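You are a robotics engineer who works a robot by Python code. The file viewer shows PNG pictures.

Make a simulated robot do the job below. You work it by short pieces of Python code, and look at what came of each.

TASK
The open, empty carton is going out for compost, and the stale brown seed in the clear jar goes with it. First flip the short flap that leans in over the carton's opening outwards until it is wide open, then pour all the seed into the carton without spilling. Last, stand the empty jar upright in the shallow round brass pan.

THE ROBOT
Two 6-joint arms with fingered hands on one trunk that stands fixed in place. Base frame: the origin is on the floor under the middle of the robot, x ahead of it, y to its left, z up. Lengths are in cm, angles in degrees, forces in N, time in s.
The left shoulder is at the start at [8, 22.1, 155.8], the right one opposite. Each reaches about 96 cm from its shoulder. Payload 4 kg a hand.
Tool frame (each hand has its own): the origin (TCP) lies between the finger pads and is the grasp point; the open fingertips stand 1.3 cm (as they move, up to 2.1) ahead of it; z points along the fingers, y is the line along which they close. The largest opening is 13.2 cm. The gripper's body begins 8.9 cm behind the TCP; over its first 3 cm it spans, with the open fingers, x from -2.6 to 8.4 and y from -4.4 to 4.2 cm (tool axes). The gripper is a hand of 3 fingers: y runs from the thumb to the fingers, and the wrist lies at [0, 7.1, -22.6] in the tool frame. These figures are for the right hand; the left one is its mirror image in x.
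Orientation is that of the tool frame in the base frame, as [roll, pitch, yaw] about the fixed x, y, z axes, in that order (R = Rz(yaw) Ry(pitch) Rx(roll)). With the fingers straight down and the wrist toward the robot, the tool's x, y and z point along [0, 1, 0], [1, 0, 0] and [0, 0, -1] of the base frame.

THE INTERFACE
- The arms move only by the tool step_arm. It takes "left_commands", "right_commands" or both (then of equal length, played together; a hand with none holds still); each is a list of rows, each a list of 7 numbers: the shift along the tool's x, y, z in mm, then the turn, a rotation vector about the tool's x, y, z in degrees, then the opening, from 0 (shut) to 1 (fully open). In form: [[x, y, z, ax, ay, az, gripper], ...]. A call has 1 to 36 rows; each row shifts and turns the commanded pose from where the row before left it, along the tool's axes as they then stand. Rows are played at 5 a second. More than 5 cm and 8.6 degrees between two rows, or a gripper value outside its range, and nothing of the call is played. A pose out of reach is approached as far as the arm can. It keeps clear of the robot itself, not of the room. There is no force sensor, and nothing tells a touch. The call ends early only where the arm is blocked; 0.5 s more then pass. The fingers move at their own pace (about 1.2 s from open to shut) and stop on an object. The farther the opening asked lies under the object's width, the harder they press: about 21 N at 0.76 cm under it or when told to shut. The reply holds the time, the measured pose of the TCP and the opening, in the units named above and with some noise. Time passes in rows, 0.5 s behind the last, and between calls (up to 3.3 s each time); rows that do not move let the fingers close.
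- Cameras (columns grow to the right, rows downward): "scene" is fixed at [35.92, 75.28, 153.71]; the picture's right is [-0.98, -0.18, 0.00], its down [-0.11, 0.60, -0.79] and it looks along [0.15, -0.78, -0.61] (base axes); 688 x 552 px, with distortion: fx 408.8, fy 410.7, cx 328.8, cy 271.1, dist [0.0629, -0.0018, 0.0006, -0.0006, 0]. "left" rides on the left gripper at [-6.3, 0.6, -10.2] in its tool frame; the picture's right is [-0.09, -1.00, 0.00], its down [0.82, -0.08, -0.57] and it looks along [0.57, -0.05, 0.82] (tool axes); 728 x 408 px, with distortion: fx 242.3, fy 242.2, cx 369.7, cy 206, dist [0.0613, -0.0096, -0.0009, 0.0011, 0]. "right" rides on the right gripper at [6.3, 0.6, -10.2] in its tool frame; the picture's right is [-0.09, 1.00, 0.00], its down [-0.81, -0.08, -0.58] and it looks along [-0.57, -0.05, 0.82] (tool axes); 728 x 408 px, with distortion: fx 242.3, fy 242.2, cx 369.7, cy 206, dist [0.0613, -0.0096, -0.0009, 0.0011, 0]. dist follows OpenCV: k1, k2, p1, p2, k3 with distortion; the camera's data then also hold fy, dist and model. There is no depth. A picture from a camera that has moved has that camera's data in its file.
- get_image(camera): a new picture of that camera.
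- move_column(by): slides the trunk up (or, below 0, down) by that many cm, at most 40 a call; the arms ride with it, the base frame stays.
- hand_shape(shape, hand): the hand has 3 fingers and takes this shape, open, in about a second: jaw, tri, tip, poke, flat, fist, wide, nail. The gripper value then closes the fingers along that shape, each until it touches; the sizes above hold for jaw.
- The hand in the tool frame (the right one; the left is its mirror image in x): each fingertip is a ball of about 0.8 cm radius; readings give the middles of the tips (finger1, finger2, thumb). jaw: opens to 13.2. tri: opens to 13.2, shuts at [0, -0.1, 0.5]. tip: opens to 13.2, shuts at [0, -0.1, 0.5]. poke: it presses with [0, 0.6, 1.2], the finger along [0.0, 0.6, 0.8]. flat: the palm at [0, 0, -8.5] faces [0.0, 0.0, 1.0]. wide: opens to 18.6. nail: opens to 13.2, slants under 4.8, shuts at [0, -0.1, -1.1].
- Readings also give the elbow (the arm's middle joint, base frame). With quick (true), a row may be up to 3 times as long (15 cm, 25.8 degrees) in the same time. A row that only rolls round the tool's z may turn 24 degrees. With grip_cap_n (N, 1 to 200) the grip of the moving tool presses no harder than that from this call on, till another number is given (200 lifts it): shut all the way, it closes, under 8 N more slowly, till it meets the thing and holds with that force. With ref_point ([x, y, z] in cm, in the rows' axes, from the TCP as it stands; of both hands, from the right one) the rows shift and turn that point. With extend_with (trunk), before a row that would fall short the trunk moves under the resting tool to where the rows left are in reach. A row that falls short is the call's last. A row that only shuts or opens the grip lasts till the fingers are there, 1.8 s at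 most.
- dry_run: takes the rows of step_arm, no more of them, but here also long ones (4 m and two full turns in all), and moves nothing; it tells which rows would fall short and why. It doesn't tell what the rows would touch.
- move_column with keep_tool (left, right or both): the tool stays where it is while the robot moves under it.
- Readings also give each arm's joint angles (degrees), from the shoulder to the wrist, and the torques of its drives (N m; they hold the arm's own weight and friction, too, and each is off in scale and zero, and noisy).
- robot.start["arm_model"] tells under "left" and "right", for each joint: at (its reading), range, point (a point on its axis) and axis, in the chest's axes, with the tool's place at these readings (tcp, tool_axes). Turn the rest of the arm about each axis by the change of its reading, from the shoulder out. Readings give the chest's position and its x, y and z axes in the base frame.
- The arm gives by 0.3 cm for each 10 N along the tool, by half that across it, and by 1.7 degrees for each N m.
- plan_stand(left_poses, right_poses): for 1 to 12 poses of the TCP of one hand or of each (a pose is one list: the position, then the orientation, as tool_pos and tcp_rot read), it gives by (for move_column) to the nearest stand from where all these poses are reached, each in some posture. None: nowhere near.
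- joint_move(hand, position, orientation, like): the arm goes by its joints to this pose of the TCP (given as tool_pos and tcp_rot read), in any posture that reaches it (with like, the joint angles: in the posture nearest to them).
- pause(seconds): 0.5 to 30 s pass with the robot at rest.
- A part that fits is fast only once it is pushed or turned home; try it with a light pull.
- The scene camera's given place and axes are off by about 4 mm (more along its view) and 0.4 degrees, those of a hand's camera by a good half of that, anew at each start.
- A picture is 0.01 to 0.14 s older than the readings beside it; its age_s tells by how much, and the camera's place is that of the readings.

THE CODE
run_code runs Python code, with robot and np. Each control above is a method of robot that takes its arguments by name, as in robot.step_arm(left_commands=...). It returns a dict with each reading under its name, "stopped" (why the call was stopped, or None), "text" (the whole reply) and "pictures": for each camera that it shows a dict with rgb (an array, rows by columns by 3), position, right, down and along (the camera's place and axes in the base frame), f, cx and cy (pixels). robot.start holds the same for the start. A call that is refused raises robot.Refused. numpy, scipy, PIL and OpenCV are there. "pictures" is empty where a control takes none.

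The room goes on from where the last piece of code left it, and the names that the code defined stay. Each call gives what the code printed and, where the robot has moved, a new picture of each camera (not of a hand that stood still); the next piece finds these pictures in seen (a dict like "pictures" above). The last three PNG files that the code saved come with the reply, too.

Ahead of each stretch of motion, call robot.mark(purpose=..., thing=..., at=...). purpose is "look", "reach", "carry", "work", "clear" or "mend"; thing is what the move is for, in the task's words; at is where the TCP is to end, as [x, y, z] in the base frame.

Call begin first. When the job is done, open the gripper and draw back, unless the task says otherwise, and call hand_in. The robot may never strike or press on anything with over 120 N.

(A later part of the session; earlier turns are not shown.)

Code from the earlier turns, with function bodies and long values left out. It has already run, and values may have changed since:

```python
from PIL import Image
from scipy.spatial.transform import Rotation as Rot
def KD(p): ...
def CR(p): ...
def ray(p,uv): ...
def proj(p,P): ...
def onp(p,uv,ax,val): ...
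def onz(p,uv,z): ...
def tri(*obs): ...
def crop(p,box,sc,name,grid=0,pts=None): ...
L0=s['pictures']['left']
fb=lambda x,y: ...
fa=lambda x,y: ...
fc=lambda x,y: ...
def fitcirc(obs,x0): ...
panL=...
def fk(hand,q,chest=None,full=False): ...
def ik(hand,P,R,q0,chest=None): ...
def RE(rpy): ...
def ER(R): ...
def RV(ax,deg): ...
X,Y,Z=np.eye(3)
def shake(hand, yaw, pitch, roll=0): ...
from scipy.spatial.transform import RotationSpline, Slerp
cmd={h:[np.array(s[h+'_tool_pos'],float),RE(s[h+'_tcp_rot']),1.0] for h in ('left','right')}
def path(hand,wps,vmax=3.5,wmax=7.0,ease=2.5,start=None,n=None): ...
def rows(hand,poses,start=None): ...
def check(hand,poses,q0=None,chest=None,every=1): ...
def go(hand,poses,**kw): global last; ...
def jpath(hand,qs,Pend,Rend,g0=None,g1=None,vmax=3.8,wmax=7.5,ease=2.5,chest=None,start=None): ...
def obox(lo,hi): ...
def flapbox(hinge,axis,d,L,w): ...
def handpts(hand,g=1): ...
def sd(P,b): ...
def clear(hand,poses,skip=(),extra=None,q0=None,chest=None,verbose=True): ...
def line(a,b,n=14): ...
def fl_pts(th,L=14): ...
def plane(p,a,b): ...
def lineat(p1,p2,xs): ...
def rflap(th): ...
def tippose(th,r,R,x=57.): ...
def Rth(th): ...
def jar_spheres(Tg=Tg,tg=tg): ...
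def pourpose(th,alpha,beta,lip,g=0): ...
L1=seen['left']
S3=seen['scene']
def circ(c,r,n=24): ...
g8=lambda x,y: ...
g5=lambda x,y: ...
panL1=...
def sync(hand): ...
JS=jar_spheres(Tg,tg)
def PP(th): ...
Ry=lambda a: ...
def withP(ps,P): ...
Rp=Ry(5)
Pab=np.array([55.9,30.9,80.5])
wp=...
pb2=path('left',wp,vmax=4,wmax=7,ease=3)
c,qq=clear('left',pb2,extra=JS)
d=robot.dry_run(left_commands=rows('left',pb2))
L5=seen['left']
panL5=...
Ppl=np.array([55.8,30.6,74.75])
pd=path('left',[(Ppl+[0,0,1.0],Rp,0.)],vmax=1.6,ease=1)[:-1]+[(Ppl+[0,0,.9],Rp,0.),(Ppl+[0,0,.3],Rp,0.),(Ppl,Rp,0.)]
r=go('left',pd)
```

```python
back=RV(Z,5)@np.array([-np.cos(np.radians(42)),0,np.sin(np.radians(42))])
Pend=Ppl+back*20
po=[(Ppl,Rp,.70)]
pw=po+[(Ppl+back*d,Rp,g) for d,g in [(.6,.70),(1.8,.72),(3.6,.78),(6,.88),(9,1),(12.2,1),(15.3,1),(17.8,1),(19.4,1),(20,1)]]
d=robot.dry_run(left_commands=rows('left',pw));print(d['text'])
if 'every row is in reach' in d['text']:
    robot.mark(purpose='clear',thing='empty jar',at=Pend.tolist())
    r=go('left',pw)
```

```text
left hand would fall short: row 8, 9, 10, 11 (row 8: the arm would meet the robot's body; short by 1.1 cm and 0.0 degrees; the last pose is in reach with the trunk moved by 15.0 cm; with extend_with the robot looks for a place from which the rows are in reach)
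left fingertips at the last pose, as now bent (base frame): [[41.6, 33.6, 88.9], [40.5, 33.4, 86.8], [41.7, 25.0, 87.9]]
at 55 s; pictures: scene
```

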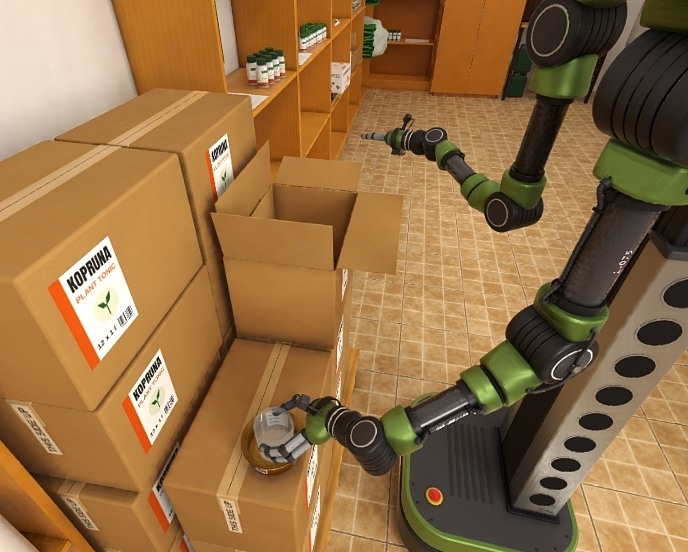

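```python
back=RV(Z,5)@np.array([-np.cos(np.radians(52)),0,np.sin(np.radians(52))])
Pend=np.array([48.5,26,94.])
mv=path('left',[(Ppl+back*2,Rp,.72),(Ppl+back*7,Rp,.9),(Pend,Ry(-3),1.)],vmax=3.2,ease=3,start=[Ppl,Rp,.70])
pw=[(Ppl,Rp,.70)]+mv
c,_=clear('left',pw,skip=('pan',))
d=robot.dry_run(left_commands=rows('left',pw));print(d['text'])
if 'every row is in reach' in d['text']:
    robot.mark(purpose='clear',thing='empty jar',at=Pend.tolist())
    r=go('left',pw)
```

```text
0 [55.8 30.6 74.8] q [ 27.  -4.  69.  79. -60.   2.] e0.0 dq1 clr 3.9 table #0
1 [55.5 30.6 75.2] q [ 27.  -5.  71.  79. -60.   3.] e0.0 dq2 clr 4.3 table #0
2 [54.5 30.5 76.4] q [ 27.  -7.  75.  77. -61.   5.] e0.0 dq5 clr 5.5 table #0
3 [52.8 30.4 78.3] q [ 29. -11.  82.  75. -63.   8.] e0.0 dq7 clr 7.4 table #0
4 [51.2 30.1 81. ] q [ 30. -14.  90.  73. -66.  12.] e0.0 dq8 clr 10.1 table #0
5 [50.2 29.6 83.9] q [ 32. -17.  97.  71. -70.  16.] e0.0 dq7 clr 13.0 table #0
6 [49.4 28.8 86.8] q [ 32. -19. 104.  69. -74.  20.] e0.0 dq6 clr 15.9 table #0
7 [48.8 27.8 89.7] q [ 31. -20. 110.  68. -76.  24.] e0.0 dq6 clr 18.5 wl #14
8 [48.6 26.8 92.1] q [ 31. -21. 114.  68. -78.  27.] e0.0 dq5 clr 17.4 wn #14
9 [48.5 26.2 93.5] q [ 30. -21. 117.  67. -79.  29.] e0.0 dq3 clr 16.7 wn #14
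10 [48.5 26.  94. ] q [ 29. -21. 118.  67. -79.  30.] e0.0 dq1 clr 16.5 wn #14
every row is in reach
left fingertips at the last pose, as now bent (base frame): [[49.7, 30.1, 94.8], [48.6, 30.1, 92.7], [48.6, 21.6, 93.8]]
t 58.3 stopped None pos [48.54 25.99 94.06] err [ 0.04 -0.01  0.06] ang err [-0.04  0.1   0.01] open 13.08
q [29.9, -21.7, 0.0, 118.1, 67.2, -79.8, 29.9] tq [0.24, -1.04, -0.21, 6.58, 1.27, 0.37, -0.09] chest [0.21, -0.07, 140.84]
at 58 s; pictures: scene, left
```

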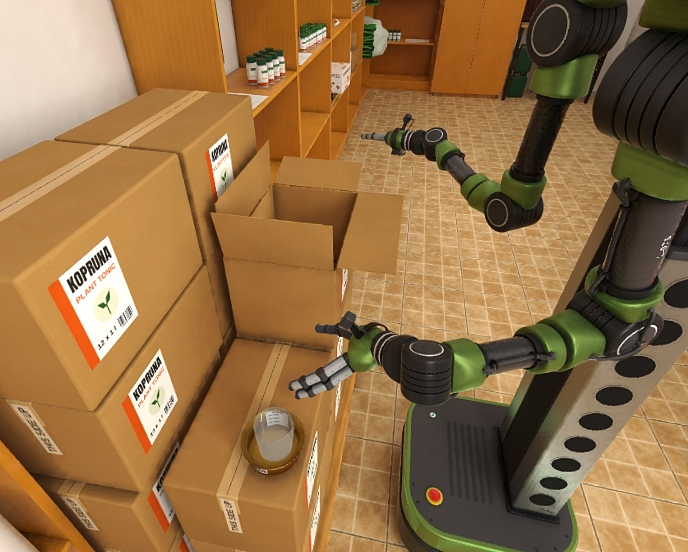

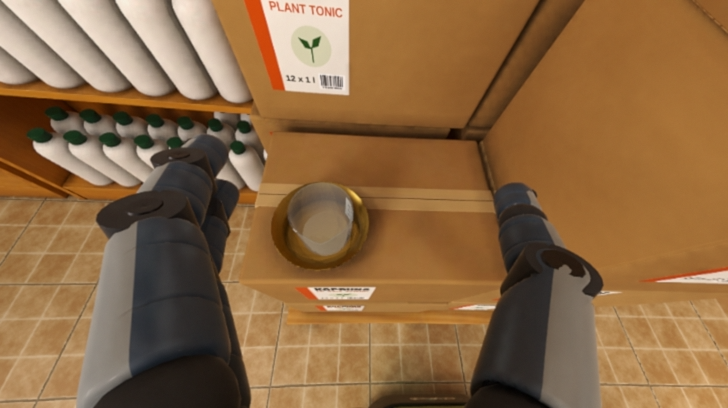

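```python
L6=seen['left'];S6=seen['scene']
crop(L6,(235,120,505,320),4.5,'a.png',0,np.vstack([circ([55.8,30.6,77.0],3.95),circ([55.85,30.93,72.75],6.62)]))
crop(S6,(160,130,440,540),3,'b.png')
t=onp(S6,(283.5,155.5),0,75.5);t0=onp(S3,(283.5,155.5),0,75.5);print(t)
a=S6['rgb'][135:280,205:410].astype(float);b=S3['rgb'][135:280,205:410].astype(float);b*=a.mean()/b.mean()
print('carton region diff',np.abs(a-b).mean(),np.abs(a-b).max(axis=2).max())
Image.fromarray(np.clip(np.abs(a-b)*5,0,255).astype('uint8')).resize((820,580)).save('c.png')
```

```text
[ 75.5  -53.18 100.44]
carton region diff 3.024406350107853 68.97289187528443
at 58 s; pictures: a.png, b.png, c.png
```

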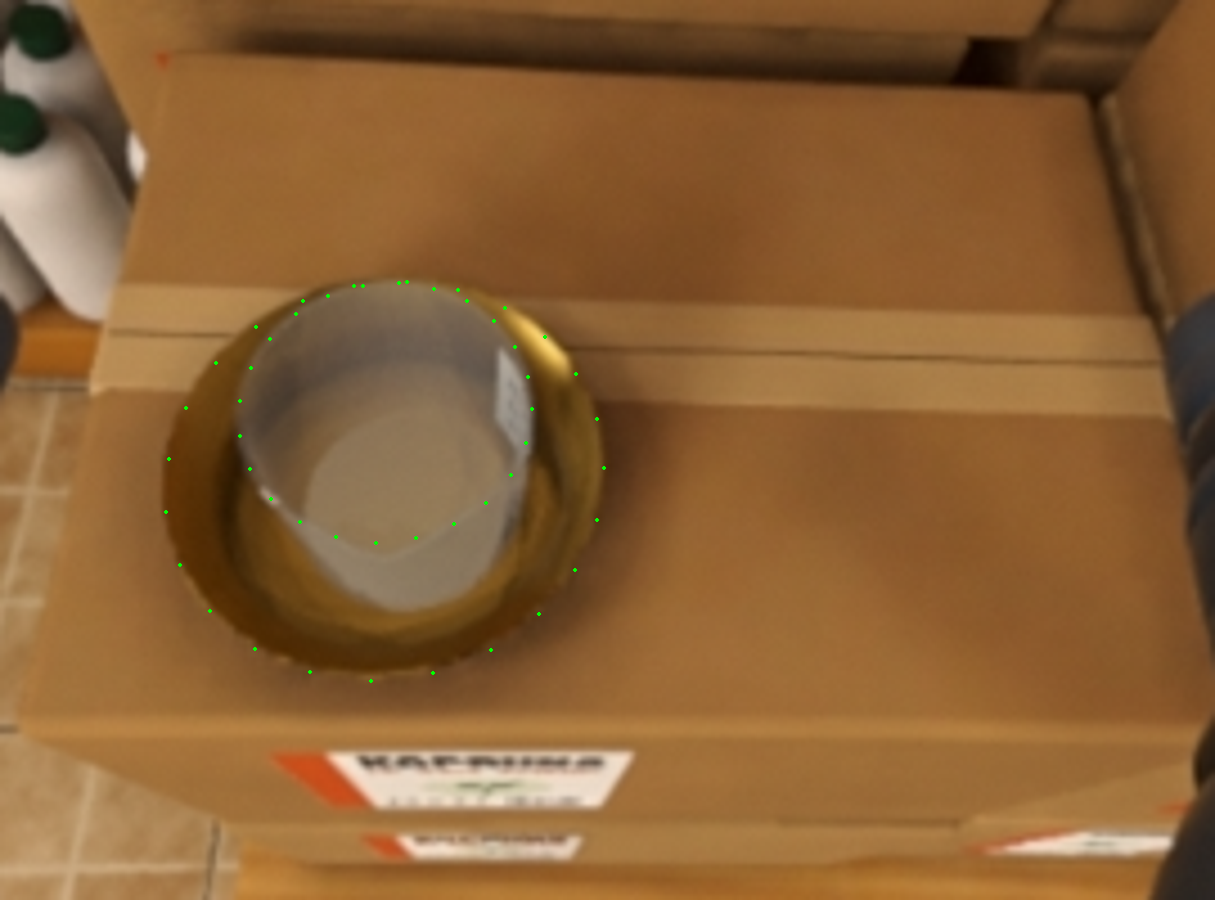

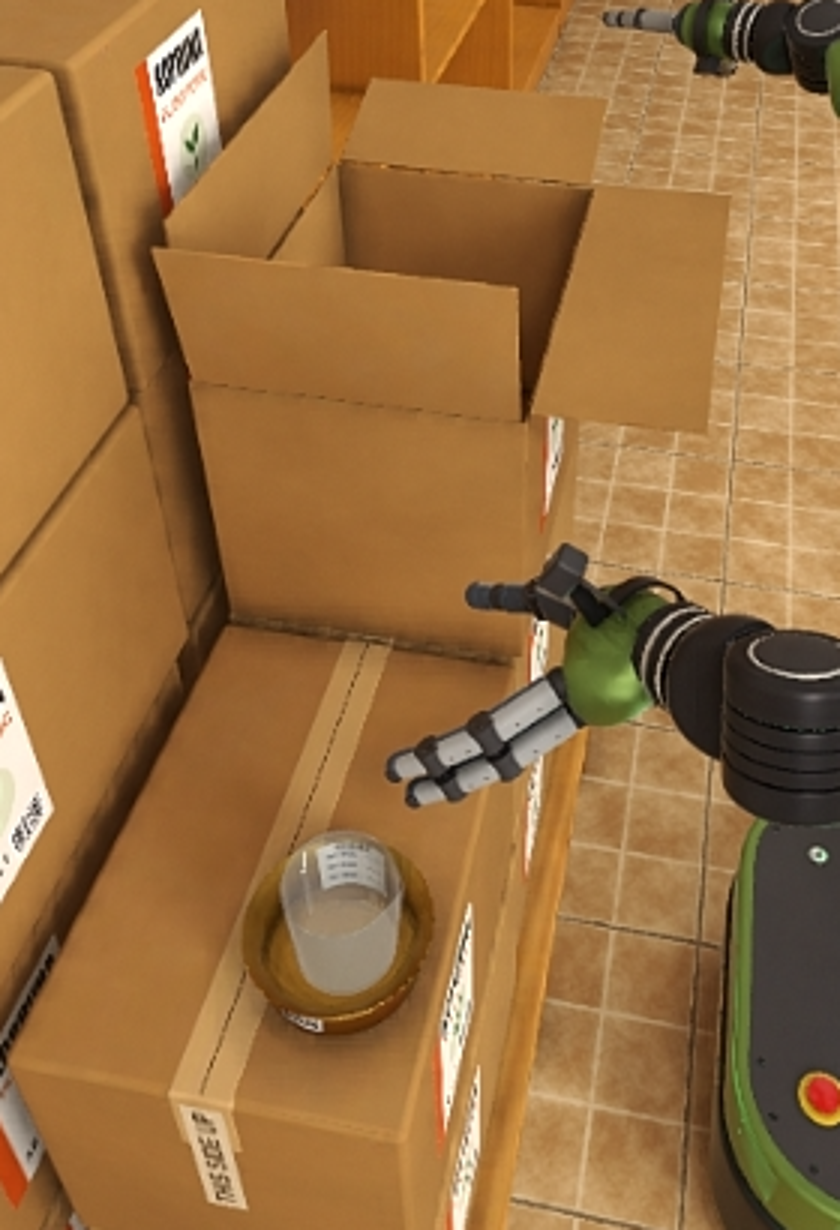

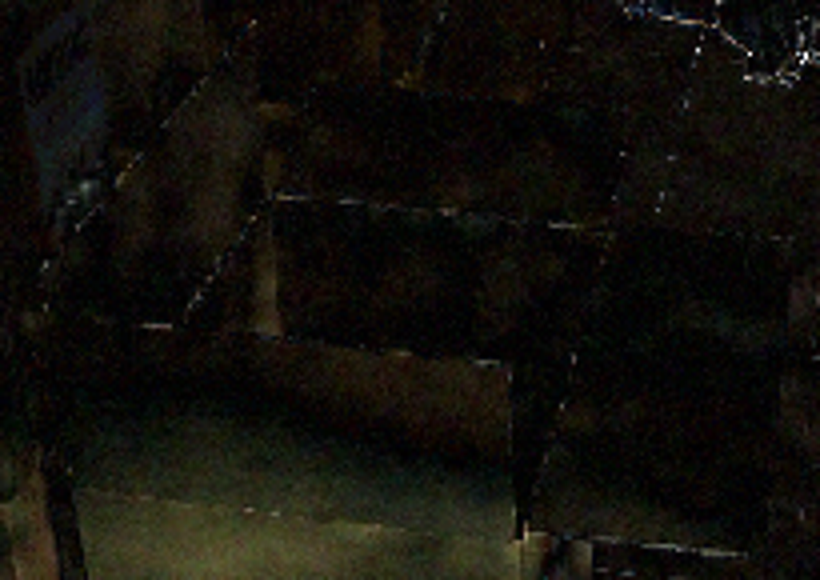

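Request:
hand_in()

```text
Handed in.
```

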